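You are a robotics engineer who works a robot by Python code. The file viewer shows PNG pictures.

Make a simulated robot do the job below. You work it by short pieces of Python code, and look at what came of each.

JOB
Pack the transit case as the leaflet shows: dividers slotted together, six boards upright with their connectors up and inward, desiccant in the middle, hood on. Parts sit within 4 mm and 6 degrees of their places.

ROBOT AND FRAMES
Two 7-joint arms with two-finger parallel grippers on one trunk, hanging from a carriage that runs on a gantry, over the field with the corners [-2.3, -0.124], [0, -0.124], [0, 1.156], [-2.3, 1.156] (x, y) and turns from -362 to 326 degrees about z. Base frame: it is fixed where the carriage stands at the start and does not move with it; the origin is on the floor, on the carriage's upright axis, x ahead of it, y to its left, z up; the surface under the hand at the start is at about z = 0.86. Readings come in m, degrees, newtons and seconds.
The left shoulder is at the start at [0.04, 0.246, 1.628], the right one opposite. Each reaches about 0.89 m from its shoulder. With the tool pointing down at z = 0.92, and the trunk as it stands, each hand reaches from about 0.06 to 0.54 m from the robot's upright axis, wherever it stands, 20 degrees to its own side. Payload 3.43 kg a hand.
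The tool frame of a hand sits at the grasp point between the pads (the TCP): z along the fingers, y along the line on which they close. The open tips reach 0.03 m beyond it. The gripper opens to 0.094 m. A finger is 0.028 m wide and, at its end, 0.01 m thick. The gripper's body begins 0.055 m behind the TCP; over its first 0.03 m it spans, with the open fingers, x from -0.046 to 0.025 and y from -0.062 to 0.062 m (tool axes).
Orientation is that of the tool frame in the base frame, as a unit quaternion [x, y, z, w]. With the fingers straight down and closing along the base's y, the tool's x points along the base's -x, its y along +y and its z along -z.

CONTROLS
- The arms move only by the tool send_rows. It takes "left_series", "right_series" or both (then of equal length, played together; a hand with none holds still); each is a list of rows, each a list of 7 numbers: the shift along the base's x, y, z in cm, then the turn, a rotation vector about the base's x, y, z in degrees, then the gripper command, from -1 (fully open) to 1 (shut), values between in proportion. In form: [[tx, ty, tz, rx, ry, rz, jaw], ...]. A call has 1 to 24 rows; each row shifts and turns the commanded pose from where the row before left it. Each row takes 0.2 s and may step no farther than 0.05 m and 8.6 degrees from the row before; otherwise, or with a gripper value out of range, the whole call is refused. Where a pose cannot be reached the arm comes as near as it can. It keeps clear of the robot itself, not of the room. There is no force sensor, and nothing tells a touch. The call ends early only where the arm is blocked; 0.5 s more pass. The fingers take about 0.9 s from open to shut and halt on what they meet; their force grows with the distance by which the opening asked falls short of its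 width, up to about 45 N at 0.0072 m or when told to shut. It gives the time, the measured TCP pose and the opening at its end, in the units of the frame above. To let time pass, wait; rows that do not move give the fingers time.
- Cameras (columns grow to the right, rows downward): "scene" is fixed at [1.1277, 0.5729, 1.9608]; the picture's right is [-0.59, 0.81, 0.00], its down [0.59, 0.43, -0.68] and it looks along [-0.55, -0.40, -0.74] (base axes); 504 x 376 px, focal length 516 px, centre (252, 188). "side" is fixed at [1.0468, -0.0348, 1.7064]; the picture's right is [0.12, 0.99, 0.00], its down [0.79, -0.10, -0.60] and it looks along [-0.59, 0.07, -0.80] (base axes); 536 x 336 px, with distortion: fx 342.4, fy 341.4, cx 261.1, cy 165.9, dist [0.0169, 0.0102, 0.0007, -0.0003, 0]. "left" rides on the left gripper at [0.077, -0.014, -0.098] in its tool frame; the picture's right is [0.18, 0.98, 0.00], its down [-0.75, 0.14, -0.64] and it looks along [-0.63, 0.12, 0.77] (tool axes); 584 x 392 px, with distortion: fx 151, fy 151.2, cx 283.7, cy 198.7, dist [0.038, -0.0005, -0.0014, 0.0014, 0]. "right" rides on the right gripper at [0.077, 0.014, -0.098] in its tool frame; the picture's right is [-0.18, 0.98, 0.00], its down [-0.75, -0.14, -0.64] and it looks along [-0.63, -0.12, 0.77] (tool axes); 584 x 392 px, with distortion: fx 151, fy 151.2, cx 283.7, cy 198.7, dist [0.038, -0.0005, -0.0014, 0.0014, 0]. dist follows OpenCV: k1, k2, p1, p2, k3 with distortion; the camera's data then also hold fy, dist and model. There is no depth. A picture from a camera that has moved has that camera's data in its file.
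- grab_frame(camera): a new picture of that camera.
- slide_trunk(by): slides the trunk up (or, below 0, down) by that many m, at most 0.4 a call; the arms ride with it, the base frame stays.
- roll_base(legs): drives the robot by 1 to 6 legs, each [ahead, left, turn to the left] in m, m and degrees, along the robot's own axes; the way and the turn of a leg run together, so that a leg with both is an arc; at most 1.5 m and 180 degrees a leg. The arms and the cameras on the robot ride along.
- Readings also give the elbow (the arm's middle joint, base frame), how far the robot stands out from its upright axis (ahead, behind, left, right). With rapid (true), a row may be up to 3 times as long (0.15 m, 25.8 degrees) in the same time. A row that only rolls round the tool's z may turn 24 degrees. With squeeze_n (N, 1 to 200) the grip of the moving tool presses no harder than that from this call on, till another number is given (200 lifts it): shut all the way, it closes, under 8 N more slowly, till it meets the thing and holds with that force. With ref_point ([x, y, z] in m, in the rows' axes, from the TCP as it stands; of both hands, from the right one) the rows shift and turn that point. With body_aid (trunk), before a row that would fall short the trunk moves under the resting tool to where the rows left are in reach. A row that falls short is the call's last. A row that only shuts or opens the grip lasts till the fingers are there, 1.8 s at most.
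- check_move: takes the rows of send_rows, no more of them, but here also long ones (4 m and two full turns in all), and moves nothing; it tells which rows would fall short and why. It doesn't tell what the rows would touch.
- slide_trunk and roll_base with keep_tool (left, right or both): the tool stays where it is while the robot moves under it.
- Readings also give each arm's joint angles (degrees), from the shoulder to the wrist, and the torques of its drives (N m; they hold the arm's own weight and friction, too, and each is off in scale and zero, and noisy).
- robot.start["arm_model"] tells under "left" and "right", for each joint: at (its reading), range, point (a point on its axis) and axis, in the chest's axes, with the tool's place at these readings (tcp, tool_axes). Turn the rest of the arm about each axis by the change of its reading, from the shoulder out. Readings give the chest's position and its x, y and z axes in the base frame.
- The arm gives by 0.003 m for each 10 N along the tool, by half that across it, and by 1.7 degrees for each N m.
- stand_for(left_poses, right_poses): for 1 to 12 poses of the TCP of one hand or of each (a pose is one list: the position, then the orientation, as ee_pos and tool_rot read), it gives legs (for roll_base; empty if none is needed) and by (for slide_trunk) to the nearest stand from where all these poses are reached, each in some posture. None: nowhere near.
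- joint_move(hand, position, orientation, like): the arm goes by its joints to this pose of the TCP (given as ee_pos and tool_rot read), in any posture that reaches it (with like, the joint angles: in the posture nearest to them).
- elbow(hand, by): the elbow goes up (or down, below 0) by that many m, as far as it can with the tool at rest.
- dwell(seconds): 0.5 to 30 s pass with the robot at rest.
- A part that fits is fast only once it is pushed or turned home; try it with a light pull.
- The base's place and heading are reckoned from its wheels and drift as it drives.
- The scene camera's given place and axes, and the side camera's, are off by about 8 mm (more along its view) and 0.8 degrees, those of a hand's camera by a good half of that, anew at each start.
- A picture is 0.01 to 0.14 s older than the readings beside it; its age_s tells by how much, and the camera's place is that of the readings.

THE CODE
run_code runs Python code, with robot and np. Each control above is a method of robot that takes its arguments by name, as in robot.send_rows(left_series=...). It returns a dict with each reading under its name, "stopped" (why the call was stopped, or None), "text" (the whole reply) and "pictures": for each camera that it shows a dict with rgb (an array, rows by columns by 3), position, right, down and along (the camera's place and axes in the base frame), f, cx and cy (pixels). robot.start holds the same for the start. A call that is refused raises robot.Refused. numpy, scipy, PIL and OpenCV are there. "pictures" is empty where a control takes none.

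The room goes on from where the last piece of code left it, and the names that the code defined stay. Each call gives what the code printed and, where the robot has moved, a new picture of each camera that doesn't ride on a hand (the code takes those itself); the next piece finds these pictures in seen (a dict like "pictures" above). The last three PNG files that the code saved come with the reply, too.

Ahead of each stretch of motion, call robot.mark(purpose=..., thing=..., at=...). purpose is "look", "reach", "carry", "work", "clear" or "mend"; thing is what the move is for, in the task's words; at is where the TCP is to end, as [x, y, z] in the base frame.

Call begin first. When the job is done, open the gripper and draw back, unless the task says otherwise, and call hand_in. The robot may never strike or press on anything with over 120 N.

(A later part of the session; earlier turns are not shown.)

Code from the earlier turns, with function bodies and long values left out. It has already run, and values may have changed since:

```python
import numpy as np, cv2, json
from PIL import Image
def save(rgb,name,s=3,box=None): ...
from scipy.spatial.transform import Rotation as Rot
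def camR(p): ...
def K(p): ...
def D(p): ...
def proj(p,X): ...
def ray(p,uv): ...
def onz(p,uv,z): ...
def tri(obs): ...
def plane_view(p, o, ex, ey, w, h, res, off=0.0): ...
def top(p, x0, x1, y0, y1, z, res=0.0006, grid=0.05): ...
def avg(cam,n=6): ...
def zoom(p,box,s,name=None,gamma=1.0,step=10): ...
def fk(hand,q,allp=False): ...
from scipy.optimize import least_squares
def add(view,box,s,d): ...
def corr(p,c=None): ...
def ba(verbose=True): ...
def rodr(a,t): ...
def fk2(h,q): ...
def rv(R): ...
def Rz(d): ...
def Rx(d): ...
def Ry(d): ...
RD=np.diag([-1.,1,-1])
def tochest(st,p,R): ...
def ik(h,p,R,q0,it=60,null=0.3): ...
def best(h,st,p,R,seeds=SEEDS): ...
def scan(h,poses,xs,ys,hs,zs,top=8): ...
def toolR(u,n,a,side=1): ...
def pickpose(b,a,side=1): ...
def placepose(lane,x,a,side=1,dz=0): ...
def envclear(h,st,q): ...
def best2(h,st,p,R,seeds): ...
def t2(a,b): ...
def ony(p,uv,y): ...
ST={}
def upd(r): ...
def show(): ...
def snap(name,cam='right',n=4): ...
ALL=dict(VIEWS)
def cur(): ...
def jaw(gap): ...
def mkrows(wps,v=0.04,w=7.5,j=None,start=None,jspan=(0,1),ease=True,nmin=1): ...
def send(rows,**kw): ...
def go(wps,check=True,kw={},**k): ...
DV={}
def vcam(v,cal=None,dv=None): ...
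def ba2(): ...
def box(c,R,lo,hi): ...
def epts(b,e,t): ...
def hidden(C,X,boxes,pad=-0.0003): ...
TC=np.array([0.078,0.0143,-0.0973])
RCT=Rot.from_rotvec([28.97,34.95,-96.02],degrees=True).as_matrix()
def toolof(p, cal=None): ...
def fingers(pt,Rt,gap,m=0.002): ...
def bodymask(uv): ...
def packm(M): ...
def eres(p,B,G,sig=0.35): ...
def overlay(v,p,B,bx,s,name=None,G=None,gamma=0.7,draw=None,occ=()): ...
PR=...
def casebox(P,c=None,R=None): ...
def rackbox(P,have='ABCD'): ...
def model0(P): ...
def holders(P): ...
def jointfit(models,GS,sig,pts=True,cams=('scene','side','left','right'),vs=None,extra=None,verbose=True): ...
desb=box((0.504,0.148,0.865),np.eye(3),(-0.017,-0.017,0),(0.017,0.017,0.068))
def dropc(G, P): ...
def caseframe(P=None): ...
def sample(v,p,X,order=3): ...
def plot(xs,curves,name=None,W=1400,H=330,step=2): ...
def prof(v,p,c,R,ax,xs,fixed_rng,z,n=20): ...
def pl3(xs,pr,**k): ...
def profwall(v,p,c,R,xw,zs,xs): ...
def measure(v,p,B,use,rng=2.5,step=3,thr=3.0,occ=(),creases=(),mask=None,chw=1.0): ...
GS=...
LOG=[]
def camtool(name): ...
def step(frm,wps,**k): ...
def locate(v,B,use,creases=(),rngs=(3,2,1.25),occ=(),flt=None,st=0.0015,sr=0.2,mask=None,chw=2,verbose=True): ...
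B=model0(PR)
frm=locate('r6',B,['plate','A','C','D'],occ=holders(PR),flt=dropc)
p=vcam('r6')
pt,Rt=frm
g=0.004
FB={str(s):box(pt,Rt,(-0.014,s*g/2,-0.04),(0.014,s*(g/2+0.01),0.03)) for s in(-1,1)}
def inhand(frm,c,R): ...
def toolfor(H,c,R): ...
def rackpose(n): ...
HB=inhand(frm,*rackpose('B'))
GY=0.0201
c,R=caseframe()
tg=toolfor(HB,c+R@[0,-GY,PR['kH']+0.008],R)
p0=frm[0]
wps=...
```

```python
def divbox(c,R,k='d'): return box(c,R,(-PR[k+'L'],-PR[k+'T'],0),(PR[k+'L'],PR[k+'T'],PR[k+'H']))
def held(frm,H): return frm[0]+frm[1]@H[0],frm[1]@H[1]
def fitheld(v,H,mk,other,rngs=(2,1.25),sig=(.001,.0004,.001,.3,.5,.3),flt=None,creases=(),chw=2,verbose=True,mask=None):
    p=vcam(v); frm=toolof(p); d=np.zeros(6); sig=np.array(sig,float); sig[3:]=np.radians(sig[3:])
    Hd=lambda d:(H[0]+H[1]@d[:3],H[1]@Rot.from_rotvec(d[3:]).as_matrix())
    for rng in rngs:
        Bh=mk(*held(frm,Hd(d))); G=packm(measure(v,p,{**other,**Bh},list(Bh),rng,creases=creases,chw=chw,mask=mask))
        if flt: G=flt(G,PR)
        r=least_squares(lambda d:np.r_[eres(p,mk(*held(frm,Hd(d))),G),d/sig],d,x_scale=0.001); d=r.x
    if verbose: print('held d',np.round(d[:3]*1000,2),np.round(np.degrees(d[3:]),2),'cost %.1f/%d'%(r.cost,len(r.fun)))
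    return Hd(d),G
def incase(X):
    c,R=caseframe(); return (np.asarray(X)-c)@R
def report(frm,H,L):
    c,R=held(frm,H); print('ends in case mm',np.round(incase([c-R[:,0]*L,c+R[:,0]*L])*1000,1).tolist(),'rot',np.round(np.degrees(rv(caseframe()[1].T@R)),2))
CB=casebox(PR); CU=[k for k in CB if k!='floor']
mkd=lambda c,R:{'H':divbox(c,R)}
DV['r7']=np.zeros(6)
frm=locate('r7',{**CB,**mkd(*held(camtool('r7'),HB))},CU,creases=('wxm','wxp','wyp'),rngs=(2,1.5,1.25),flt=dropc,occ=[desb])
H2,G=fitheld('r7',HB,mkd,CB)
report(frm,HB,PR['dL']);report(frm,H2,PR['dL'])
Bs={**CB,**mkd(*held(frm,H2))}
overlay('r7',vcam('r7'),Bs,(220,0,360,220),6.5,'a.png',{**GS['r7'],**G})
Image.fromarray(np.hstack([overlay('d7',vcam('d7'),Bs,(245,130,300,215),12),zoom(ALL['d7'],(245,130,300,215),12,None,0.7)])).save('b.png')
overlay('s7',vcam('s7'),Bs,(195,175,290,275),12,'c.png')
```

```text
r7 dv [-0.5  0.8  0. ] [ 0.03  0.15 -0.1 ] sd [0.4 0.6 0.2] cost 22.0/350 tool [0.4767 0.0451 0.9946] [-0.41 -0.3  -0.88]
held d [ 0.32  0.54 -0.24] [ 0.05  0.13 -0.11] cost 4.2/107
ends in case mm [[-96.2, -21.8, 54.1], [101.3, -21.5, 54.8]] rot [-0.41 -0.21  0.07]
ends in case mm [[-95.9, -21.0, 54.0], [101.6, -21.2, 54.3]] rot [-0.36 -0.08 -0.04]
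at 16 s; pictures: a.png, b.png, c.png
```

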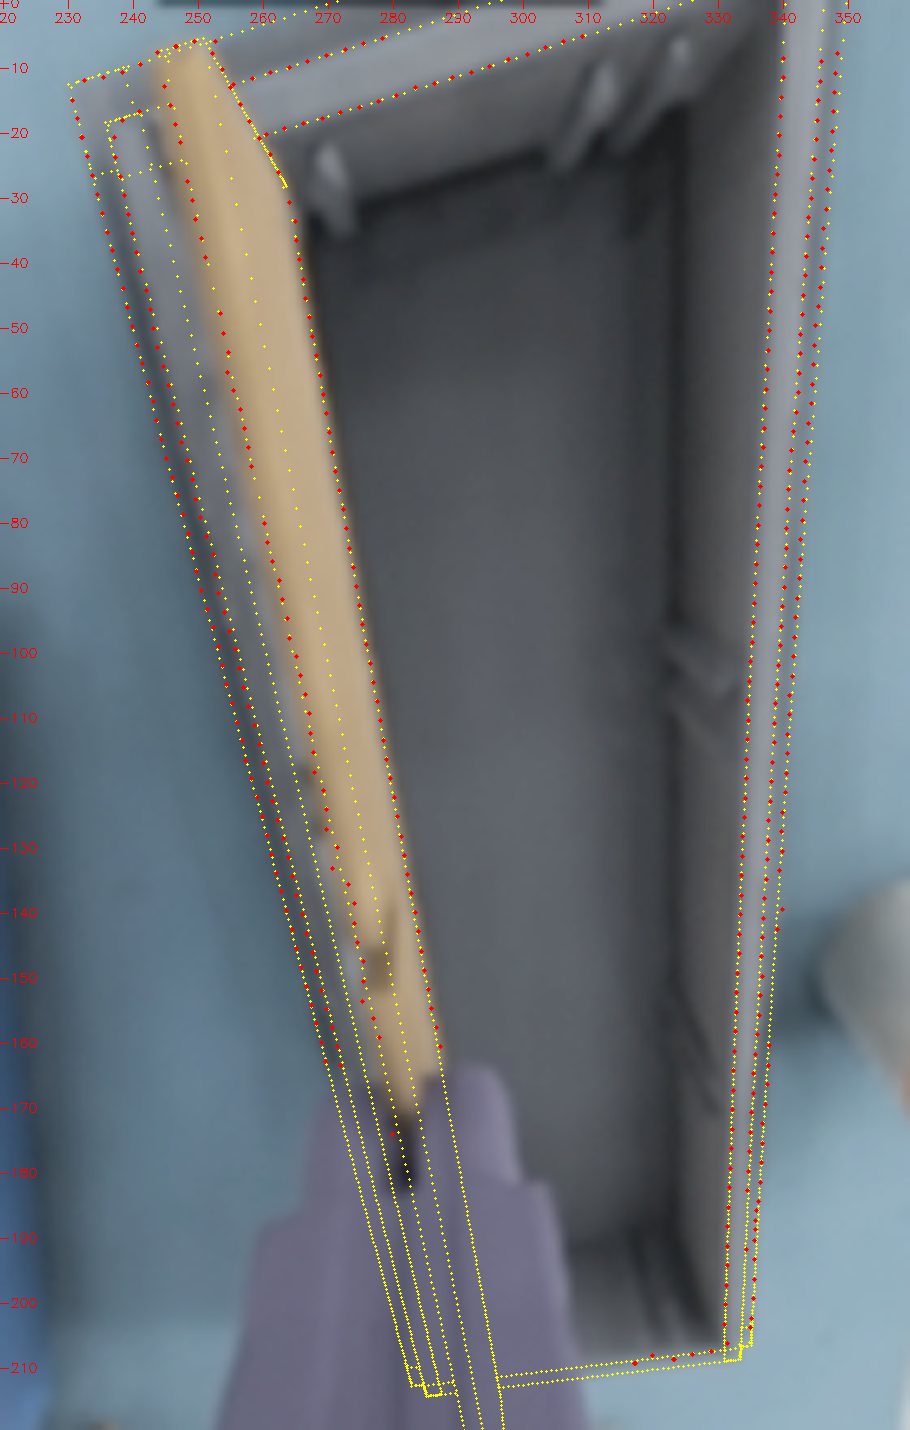

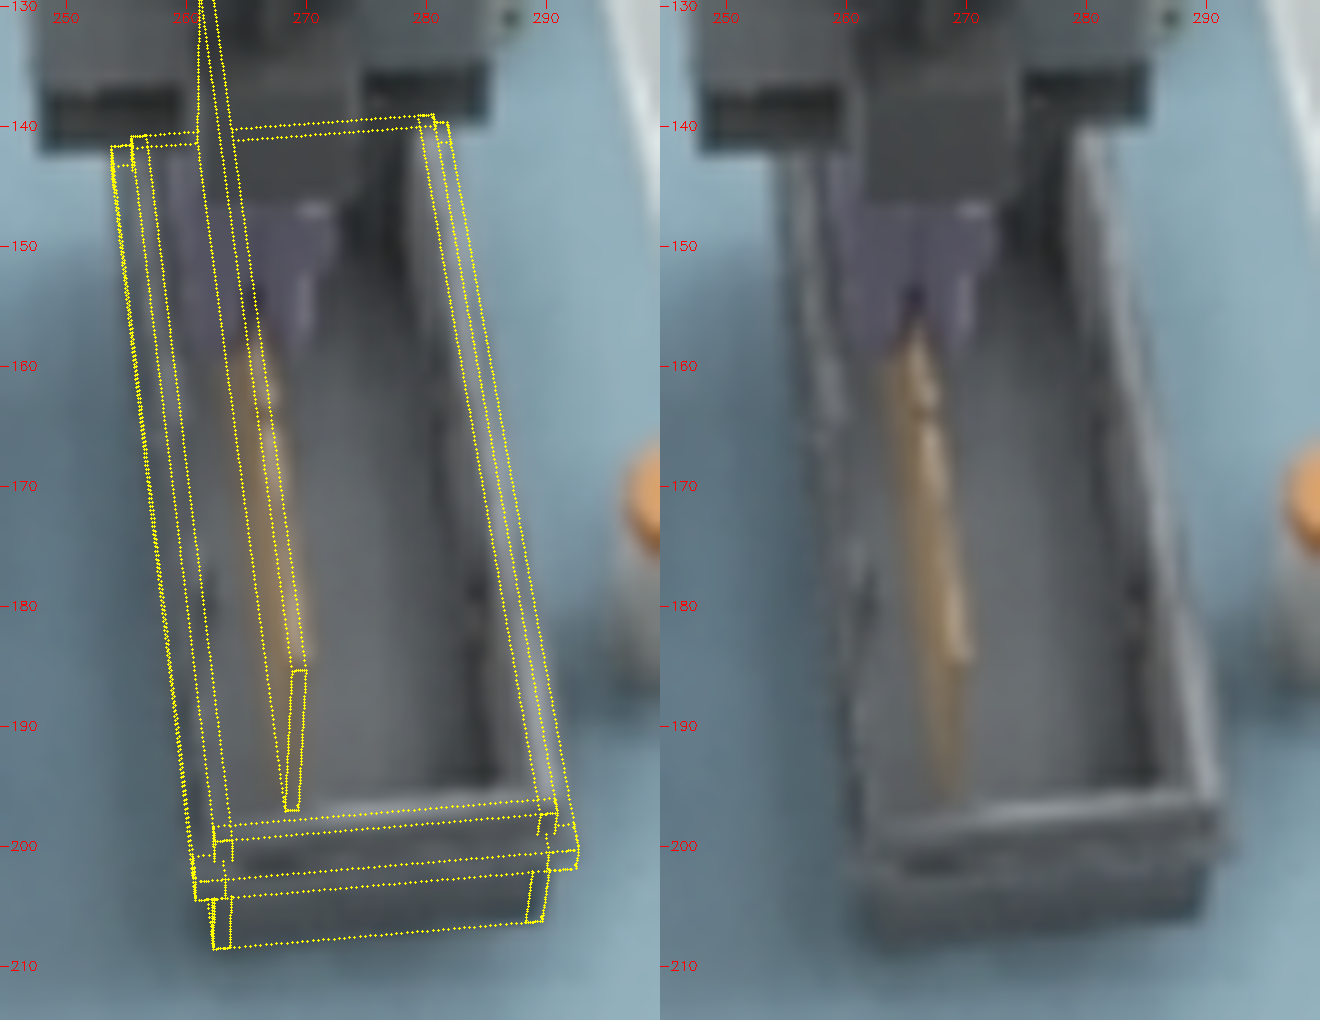

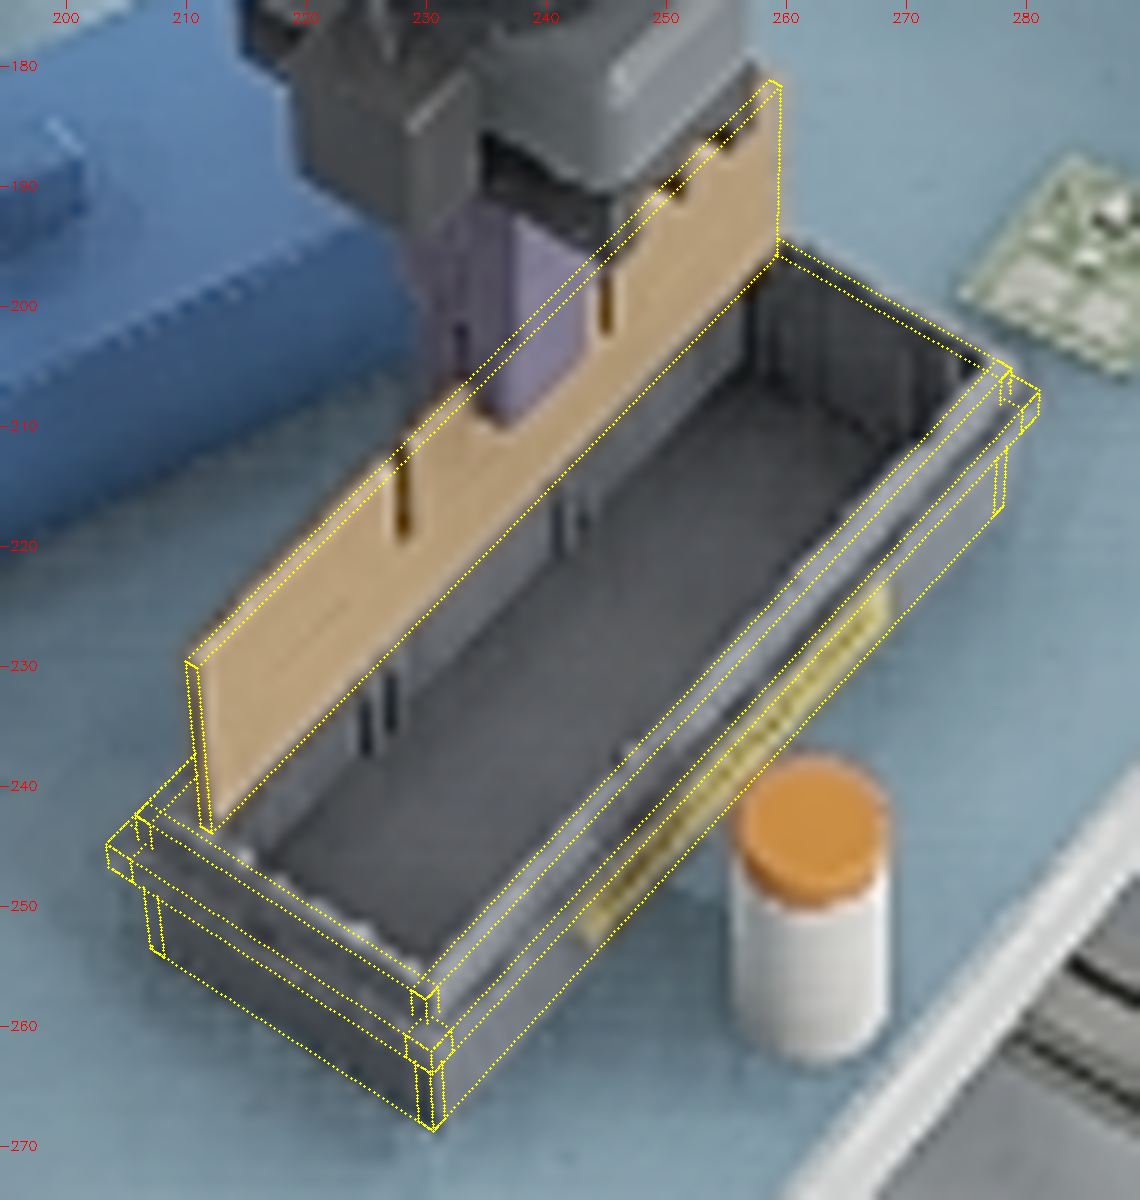

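```python
HB=H2
c,R=caseframe()
tg=toolfor(HB,c+R@[0.0002,-GY,PR['kH']+0.0015],R)
step(frm,[tg],nmin=2)
def look(v,H,mk,L,extra={},occ=(),creases=('wxm','wxp','wyp'),**k):
    snap(v); DV[v]=np.zeros(6); CB=casebox(PR)
    frm=locate(v,{**CB,**extra,**mk(*held(camtool(v),H))},[n for n in CB if n!='floor'],creases=creases,rngs=(2,1.5,1.25),flt=dropc,occ=list(occ))
    H2,G=fitheld(v,H,mk,{**CB,**extra},**k); report(frm,H,L); report(frm,H2,L)
    return frm,H2,G,{**CB,**extra,**mk(*held(frm,H2))}
frm,H2,G,Bs=look('r8',HB,mkd,PR['dL'],occ=[desb])
Image.fromarray(np.hstack([overlay('r8',vcam('r8'),Bs,(225,0,295,70),10,None,{**GS['r8'],**G}),zoom(ALL['r8'],(225,0,295,70),10,None,0.6)])).save('a.png')
snap('s8','scene');snap('d8','side')
Image.fromarray(np.hstack([overlay('d8',vcam('d8'),Bs,(250,170,300,215),14),zoom(ALL['d8'],(250,170,300,215),14,None,0.7)])).save('b.png')
Image.fromarray(np.hstack([overlay('s8',vcam('s8'),Bs,(195,220,245,270),14),zoom(ALL['s8'],(195,220,245,270),14,None,0.7)])).save('c.png')
```

```text
n 2 asked [-2.6  0.6 -4.4] read [-4.8  2.1 -4. ] pos [0.4711 0.0467 0.99  ] rot err [ 0.17  0.11 -0.07] gap 0.0029 q [-9.4, -12.4, 46.0, 109.8, -22.5, -94.6, 10.9] tq [4.33, 4.27, -0.48, 8.39, 0.16, 0.02, 0.01]
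r8 dv [ 0.  -0.8 -0.8] [-0.   -0.01 -0.07] sd [0.4 0.6 0.2] cost 18.1/369 tool [0.4733 0.0454 0.9904] [-0.03 -0.16 -1.02]
held d [-0.02  0.17  0.02] [0.06 0.08 0.09] cost 2.9/99
ends in case mm [[-99.5, -20.0, 50.1], [98.0, -20.6, 49.8]] rot [ 0.02  0.07 -0.17]
ends in case mm [[-99.5, -20.0, 50.2], [98.0, -20.3, 49.7]] rot [ 0.08  0.15 -0.09]
at 17 s; pictures: scene, side, a.png, b.png, c.png
```

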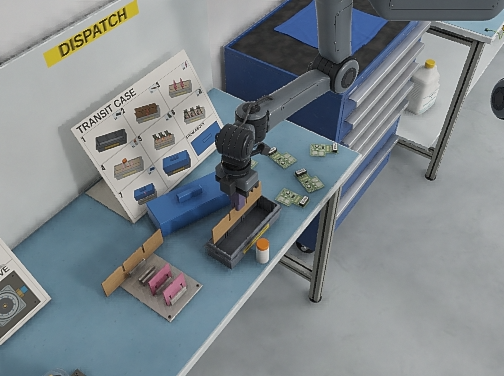

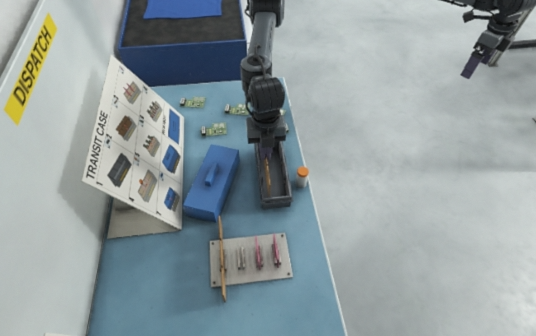

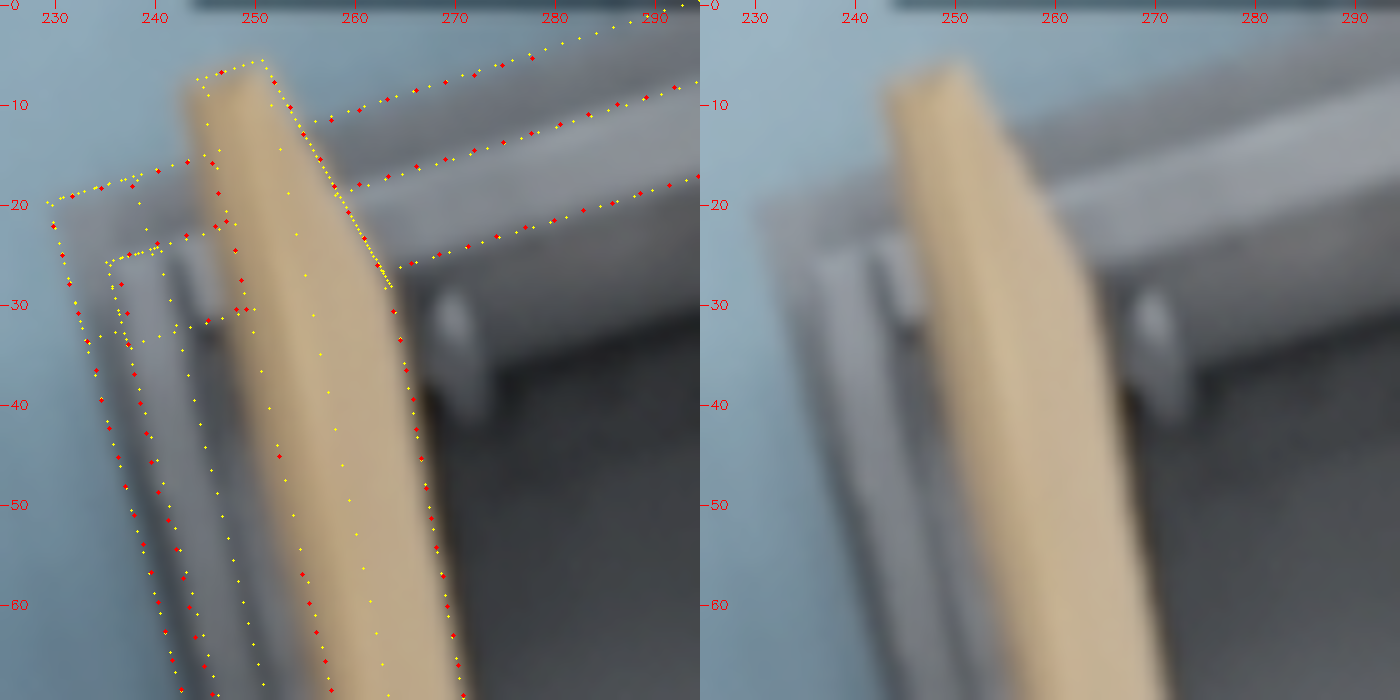

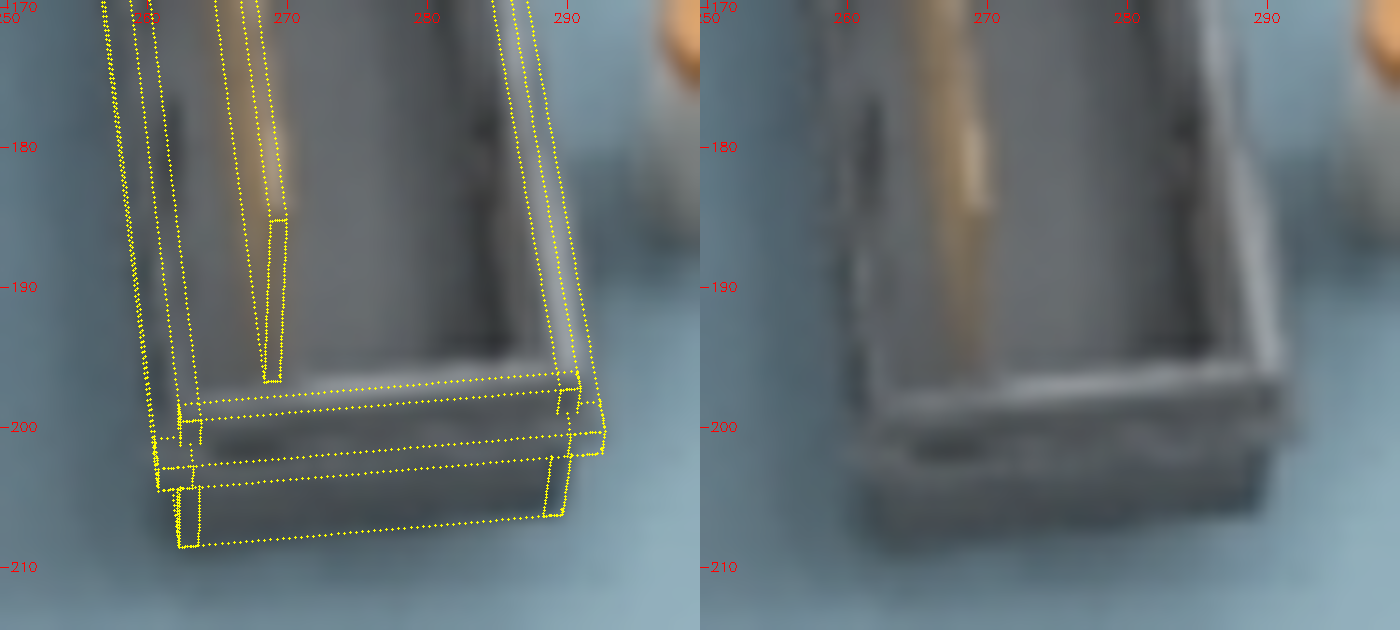

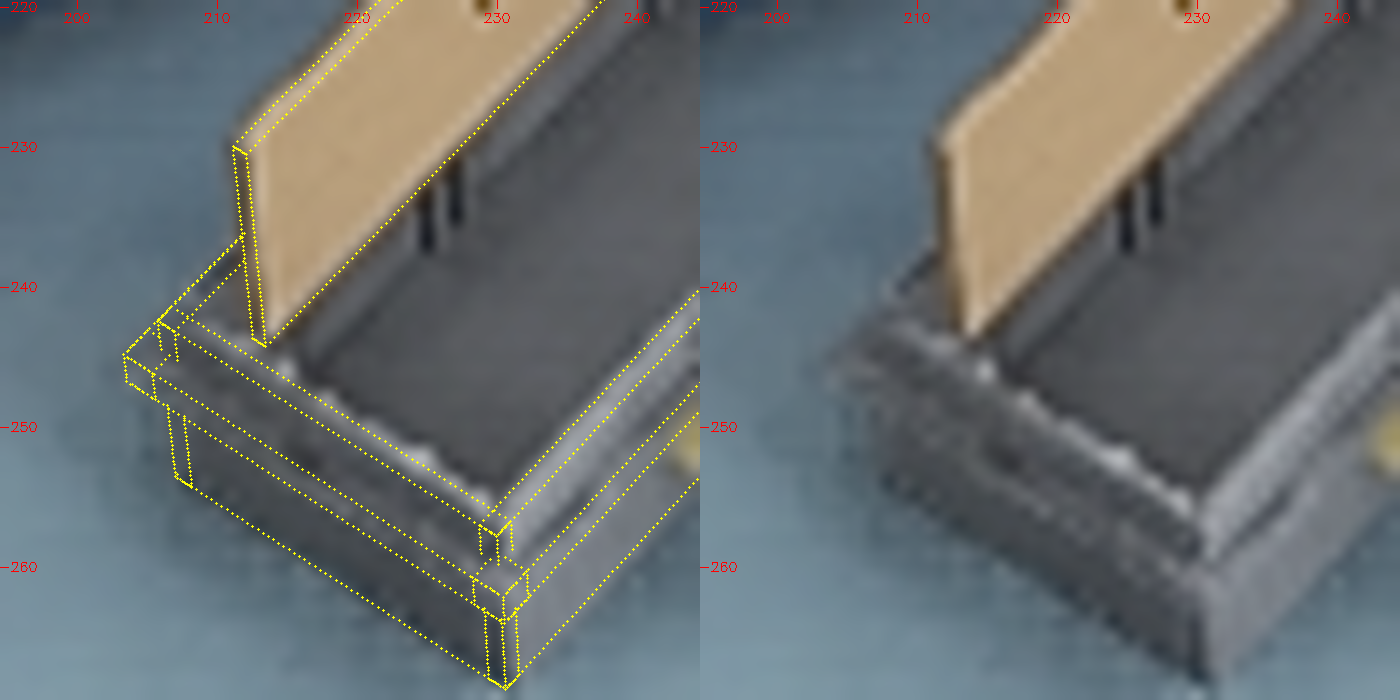

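```python
HB=H2
c,R=caseframe()
tg=toolfor(HB,c+R@[-0.0002,-GY,PR['kH']-0.017],R)
step(frm,[tg],nmin=4,ease=False)
frm,H2,G,Bs=look('r9',HB,mkd,PR['dL'],occ=[desb])
Image.fromarray(np.hstack([overlay('r9',vcam('r9'),Bs,(215,0,365,230),5,None,{**GS['r9'],**G}),zoom(ALL['r9'],(215,0,365,230),5,None,0.6)])).save('a.png')
```

```text
n 4 asked [  0.4   0.1 -18.7] read [  1.4  -0.9 -18.3] pos [0.4725 0.0458 0.9717] rot err [0.23 0.19 0.01] gap 0.0029 q [-10.4, -11.2, 44.6, 106.8, -22.0, -91.5, 12.1] tq [3.71, 3.95, -0.33, 9.01, 0.15, 0.03, 0.07]
r9 dv [-0.4 -0.9 -0.2] [ 0.08 -0.22 -0.  ] sd [0.3 0.5 0.2] cost 23.7/343 tool [0.4726 0.0462 0.9718] [ 0.08 -0.26 -0.83]
held d [-0.14 -0.04  0.34] [ 0.29  0.23 -0.13] cost 7.4/101
ends in case mm [[-100.1, -19.4, 31.5], [97.5, -19.1, 31.3]] rot [0.19 0.05 0.1 ]
ends in case mm [[-100.2, -19.3, 32.2], [97.3, -19.3, 31.2]] rot [ 0.48  0.28 -0.03]
at 18 s; pictures: scene, side, a.png
```

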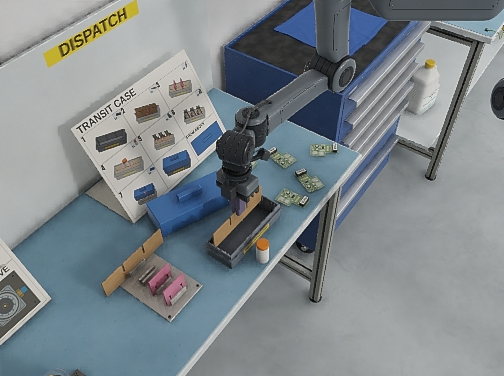

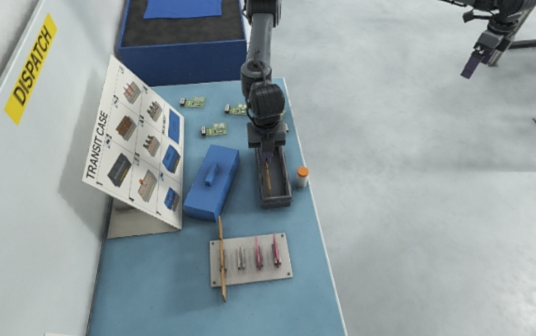

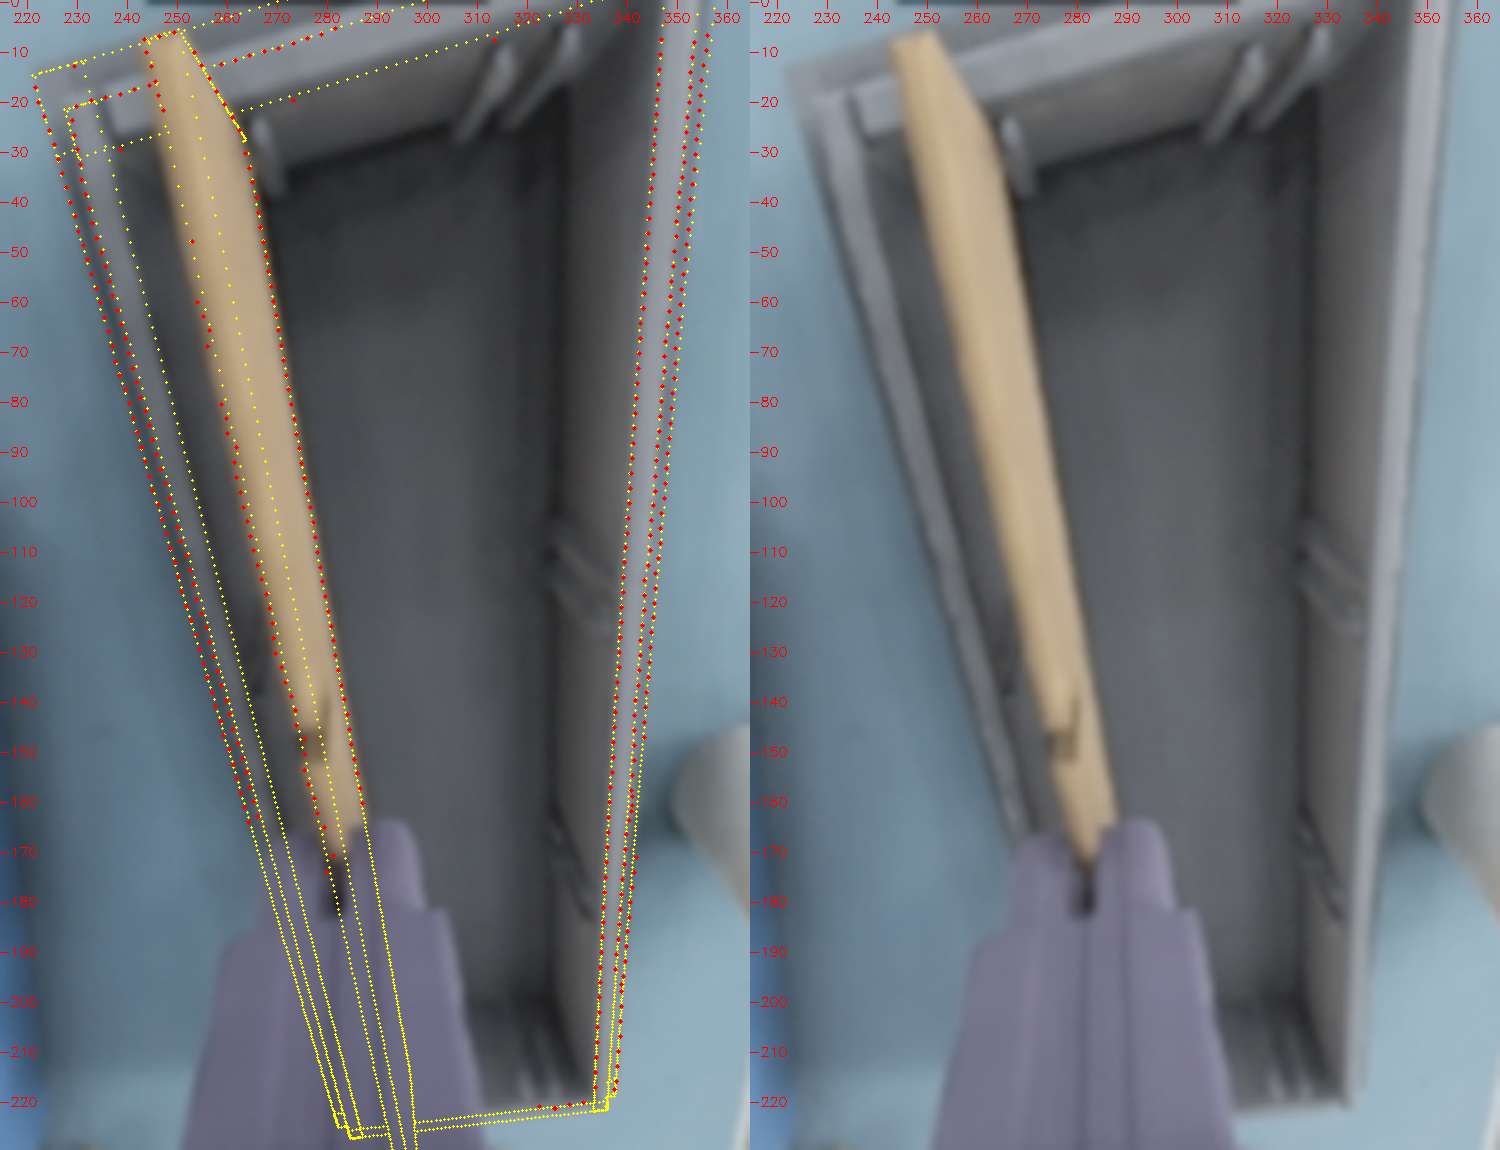

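```python
tg=toolfor(HB,c+R@[-0.0002,-GY,0.0028],R)
step(frm,[tg],nmin=5)
frm,H2,G,Bs=look('r10',HB,mkd,PR['dL'],occ=[desb])
Image.fromarray(np.hstack([overlay('r10',vcam('r10'),Bs,(205,0,375,250),4.4,None,{**GS['r10'],**G}),zoom(ALL['r10'],(205,0,375,250),4.4,None,0.6)])).save('a.png')
```

```text
n 5 asked [  1.   -0.6 -28.6] read [  0.6  -0.7 -27.6] pos [0.4731 0.0451 0.9441] rot err [-0.01 -0.49  0.01] gap 0.0029 q [-11.9, -9.2, 42.5, 102.2, -21.0, -86.2, 13.6] tq [4.06, 4.36, 0.32, 8.93, 0.07, -0.1, 0.04]
r10 dv [ 0.4 -0.   3.1] [0.08 0.22 0.02] sd [0.3 0.5 0.2] cost 15.1/304 tool [0.4727 0.0447 0.9466] [-0.08 -0.44 -0.87]
held d [-0.06 -0.33  0.55] [ 0.25  0.09 -0.33] cost 12.5/71
ends in case mm [[-99.8, -21.0, 6.0], [97.7, -20.8, 6.4]] rot [ 0.03 -0.13  0.06]
ends in case mm [[-99.9, -20.8, 6.7], [97.7, -21.7, 6.8]] rot [ 0.28 -0.04 -0.27]
at 20 s; pictures: scene, side, a.png
```

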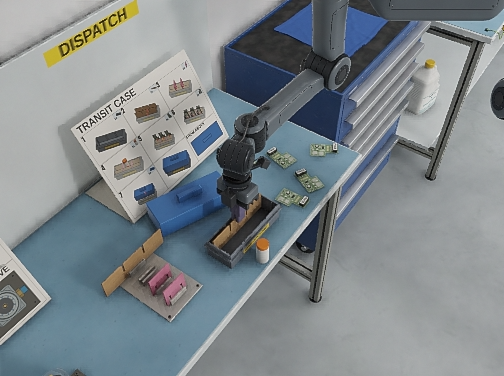

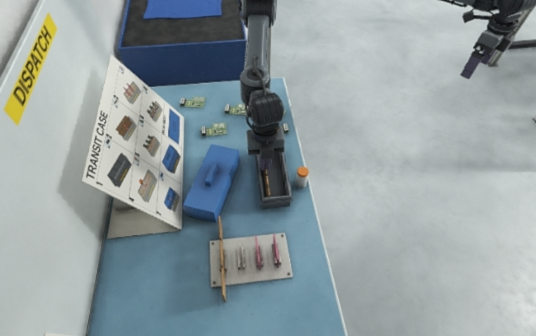

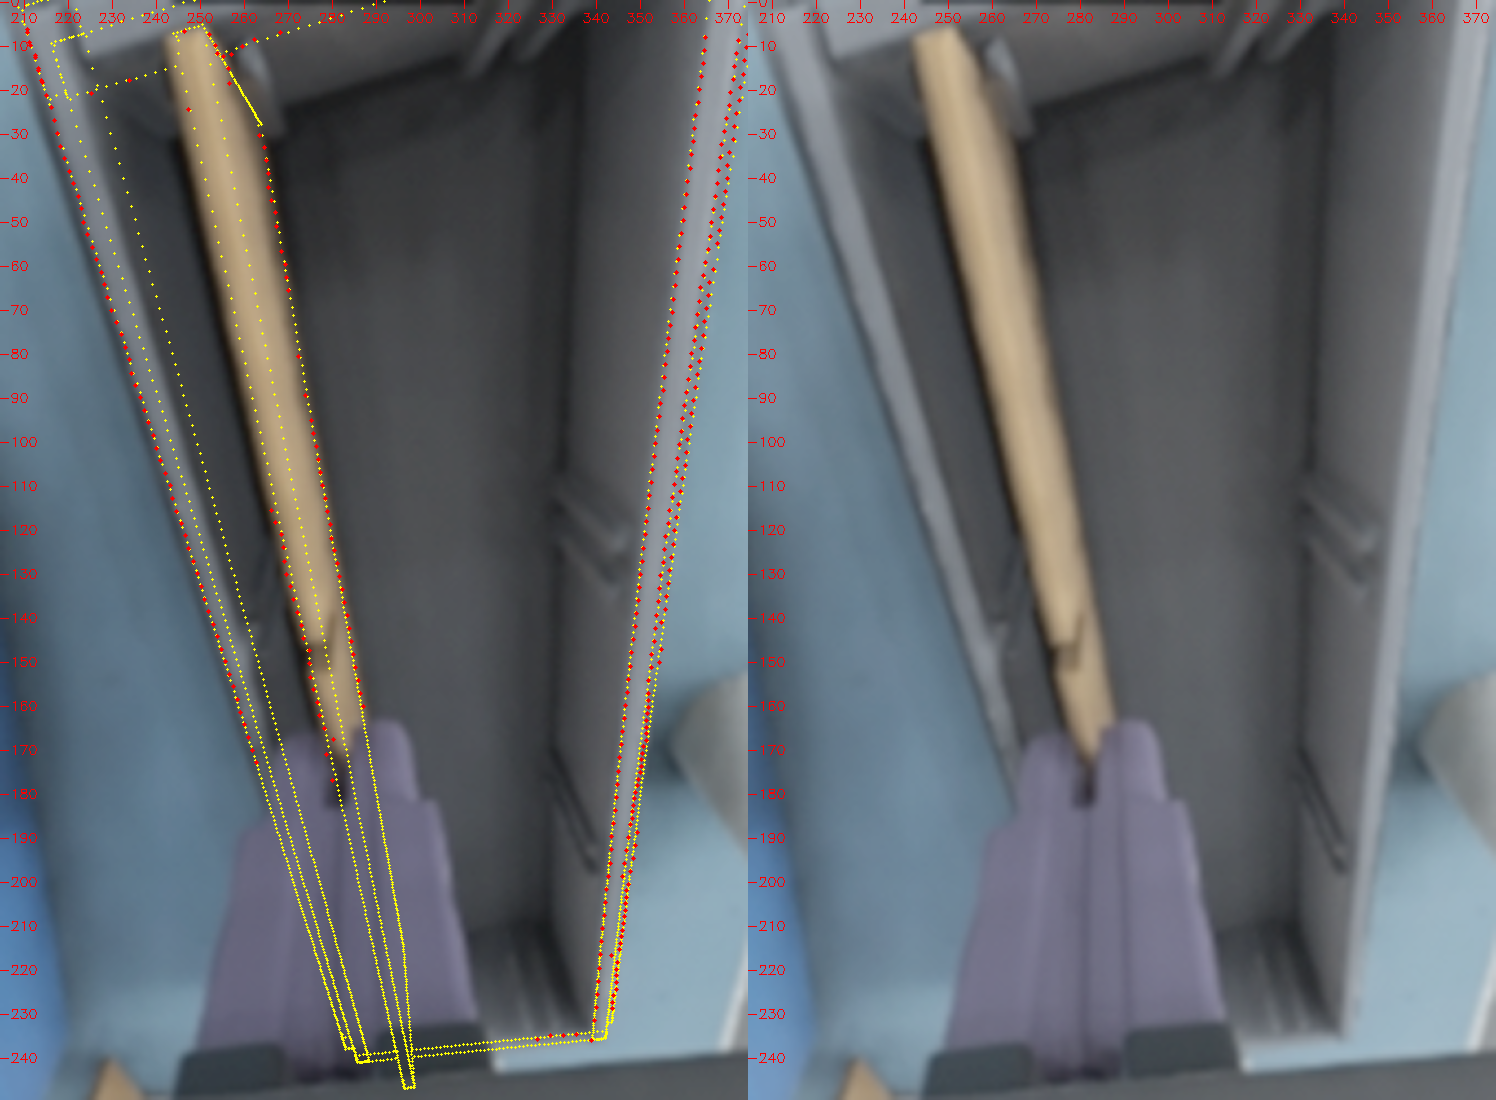

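```python
def drawpts(im,p,X,bx,s,col):
    for u in (proj(p,X)-bx[:2]+0.5)*s:
        if abs(u).max()<5000: cv2.circle(im,(int(u[0]),int(u[1])),1,col,-1)
def rect(c,R,L,W,z,n=120):
    t=np.linspace(-1,1,n); o=np.ones(n)
    return c+np.concatenate([np.c_[t*L,o*W,o*z],np.c_[t*L,-o*W,o*z],np.c_[o*L,t*W,o*z][::3],np.c_[-o*L,t*W,o*z][::3]])@R.T
ims=[]
for v,bx,s in [('r10',(235,0,365,250),5),('r3',(225,0,335,250),5)]:
    im=zoom(ALL[v],bx,s,None,0.45)
    for z,col in[(0.006,(255,255,0)),(0.0,(255,0,0))]: drawpts(im,vcam(v),rect(c,R,0.1005,0.0347,z,50),bx,s,col)
    ims.append(im)
Image.fromarray(np.hstack(ims)).save('a.png')
snap('s10','scene');snap('d10','side')
overlay('s10',vcam('s10'),Bs,(195,175,290,275),12,'c.png')
```

```text
at 20 s; pictures: a.png, c.png
```

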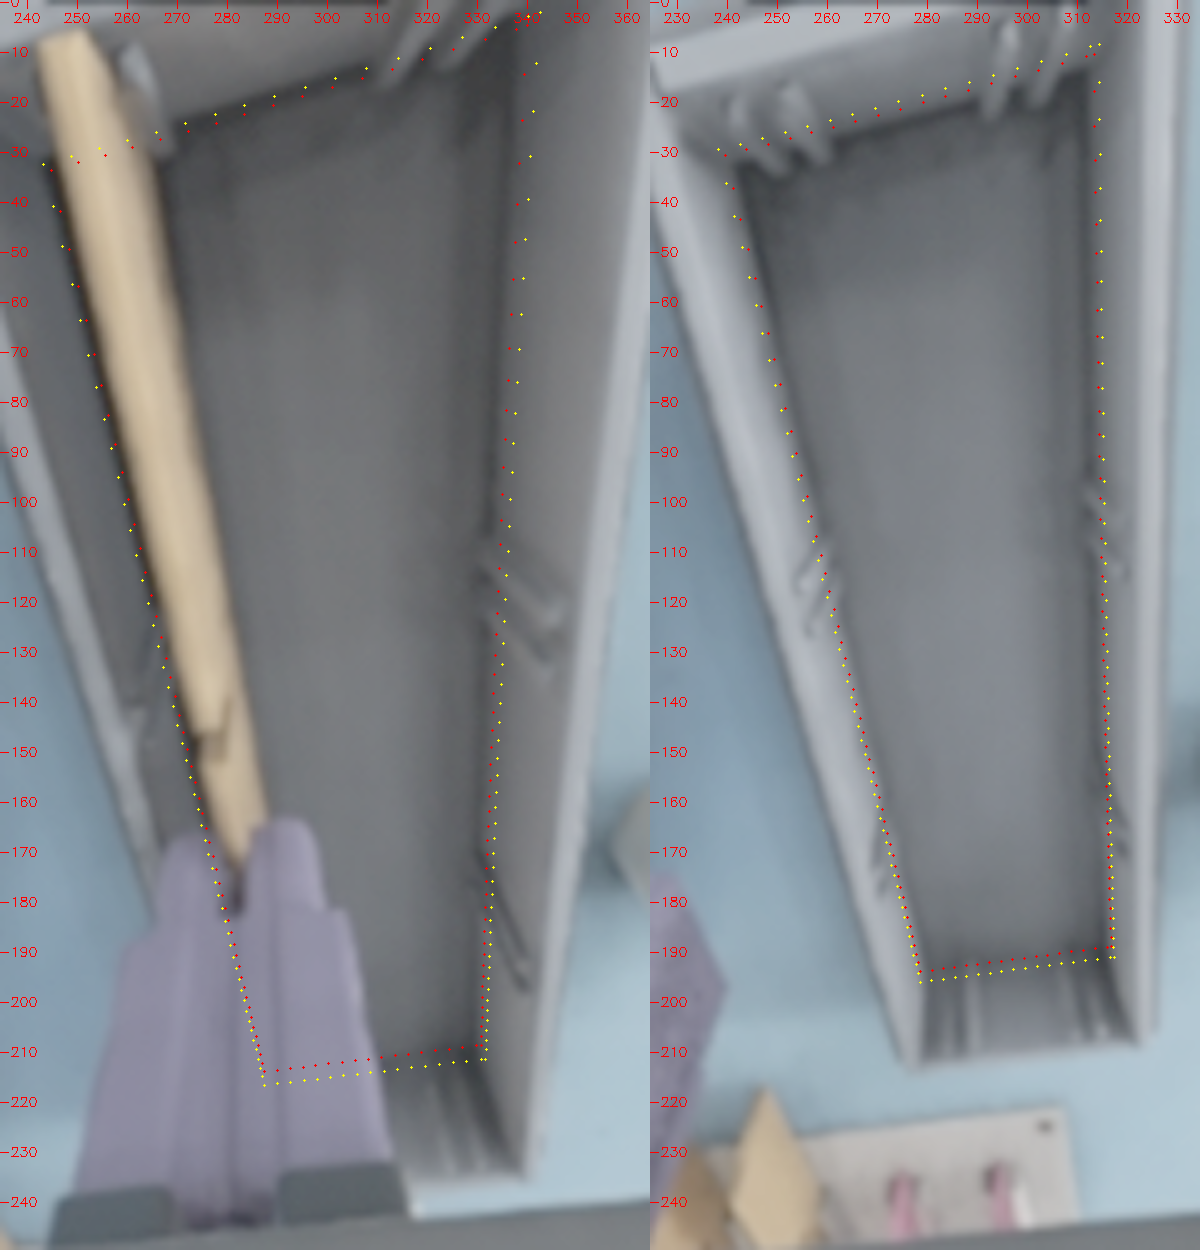

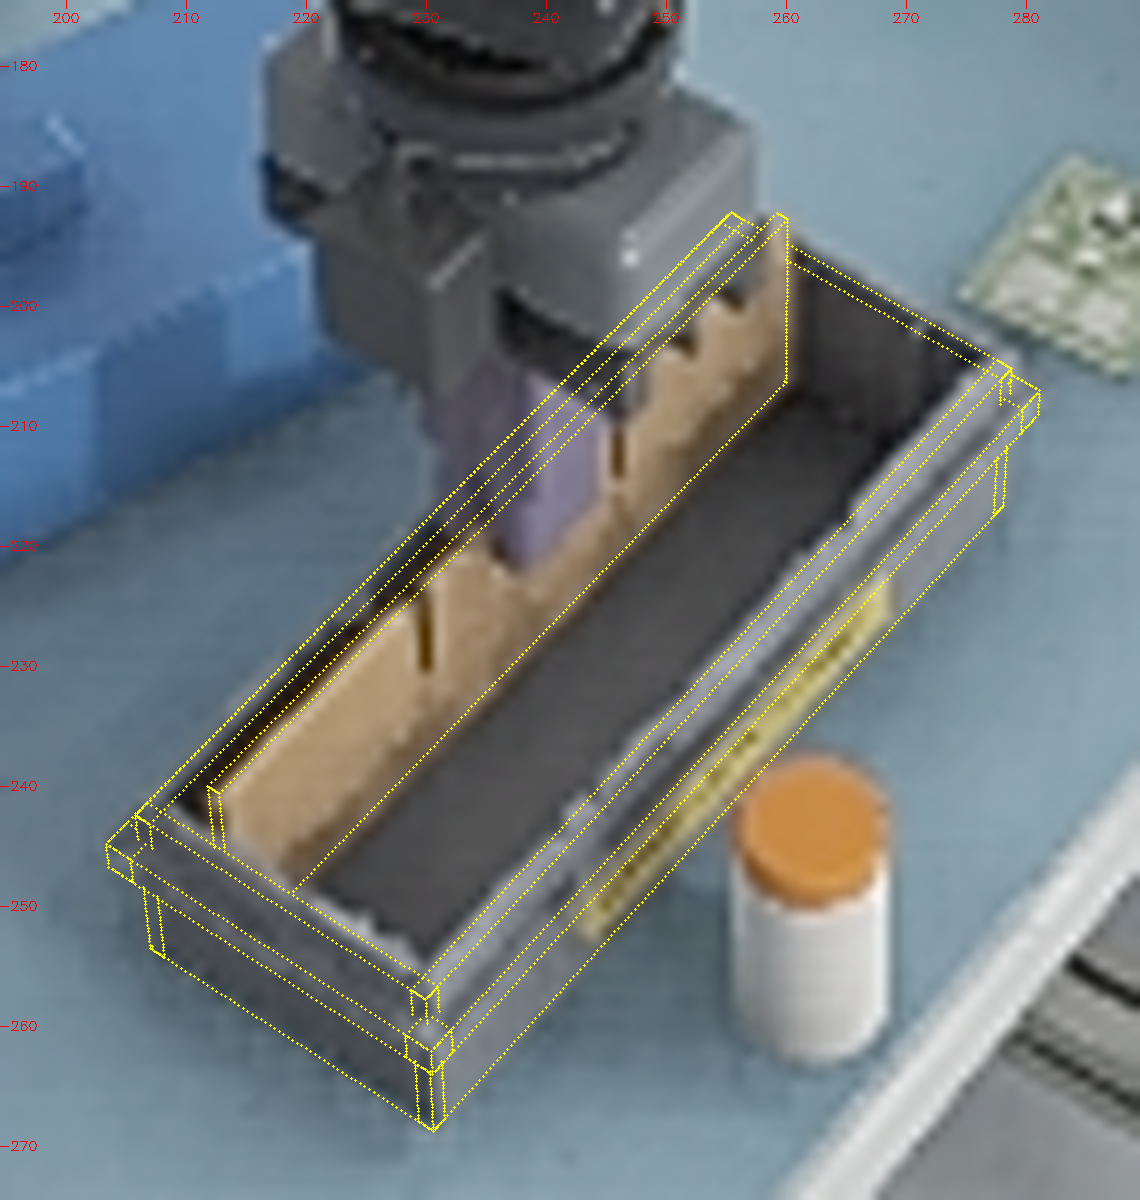

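```python
# combine the camera's own place and the TCP reading as the prior of each hand picture
def fuse(v):
    p=ALL[v]
    if p.get('fused'): return
    Rt=camR(p).T@RCT; Rr=Rot.from_quat(p['eq']).as_matrix(); Rm=Rot.from_rotvec(rv(Rr@Rt.T)*0.3).as_matrix()@Rt
    pt=0.5*(p['position']-Rt@TC)+0.5*p['ee']; p['raw']=(p['position'].copy(),camR(p))
    p['position']=pt+Rm@TC; p['right'],p['down'],p['along']=RCT@Rm.T; p['fused']=True
offs=[]
for v in ALL:
    if v[0]=='r' and 'ee' in ALL[v]:
        p=ALL[v]; Rt=camR(p).T@RCT; offs.append(np.r_[Rt.T@(p['position']-p['ee'])*1000,np.degrees(rv(Rt.T@Rot.from_quat(p['eq']).as_matrix()))]); print(v,np.round(offs[-1],2))
print(np.mean(offs,0),np.std(offs,0))
```

```text
r1 [ 7.814e+01  1.482e+01 -9.791e+01  2.000e-02  2.000e-02  4.000e-02]
r2 [ 7.782e+01  1.304e+01 -9.530e+01  2.000e-02 -1.100e-01 -2.000e-02]
r3 [ 7.778e+01  1.473e+01 -9.749e+01 -4.000e-02  1.000e-02  0.000e+00]
r4 [ 7.749e+01  1.480e+01 -9.906e+01 -1.000e-02  5.000e-02 -2.000e-02]
r4b [ 7.752e+01  1.482e+01 -9.900e+01 -4.000e-02  3.000e-02 -4.000e-02]
r5 [ 7.775e+01  1.500e+01 -9.737e+01  1.900e-01  2.000e-02 -7.000e-02]
r6 [ 7.777e+01  1.309e+01 -9.672e+01  3.000e-02 -3.000e-02 -9.000e-02]
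r7 [ 7.643e+01  1.410e+01 -9.812e+01  2.000e-02 -1.000e-02  2.000e-02]
r8 [ 7.579e+01  1.400e+01 -9.850e+01 -1.400e-01  4.000e-02 -2.000e-02]
r9 [ 7.787e+01  1.548e+01 -9.735e+01 -1.100e-01 -7.000e-02  9.000e-02]
r10 [ 7.850e+01  1.381e+01 -9.706e+01 -5.000e-02 -1.400e-01  3.000e-02]
[ 7.75324671e+01  1.43340937e+01 -9.76257426e+01 -1.07401260e-02
 -1.70779998e-02 -8.60448640e-03] [0.73460394 0.75456738 1.03275833 0.08285786 0.05976386 0.04911771]
at 20 s; pictures: none, as the robot has not moved
```

```python
TC=np.array([0.0775,0.0143,-0.0976])
for v in ALL:
    if v[0]=='r' and 'ee' in ALL[v]: fuse(v)
_snap=snap
def snap(name,cam='right',n=4):
    p=_snap(name,cam,n)
    if cam=='right': fuse(name)
    return p
ims=[]
for v,bx in [('r3',(195,160,255,220)),('r4',(225,155,285,215)),('r7',(250,150,310,210)),('r3',(325,145,385,205)),('r4',(290,150,350,210)),('r5',(280,150,340,210))]:
    ims.append(zoom(ALL[v],bx,8,None,0.8))
Image.fromarray(np.vstack([np.hstack(ims[:3]),np.hstack(ims[3:])])).save('a.png')
```

```text
at 20 s; pictures: a.png
```

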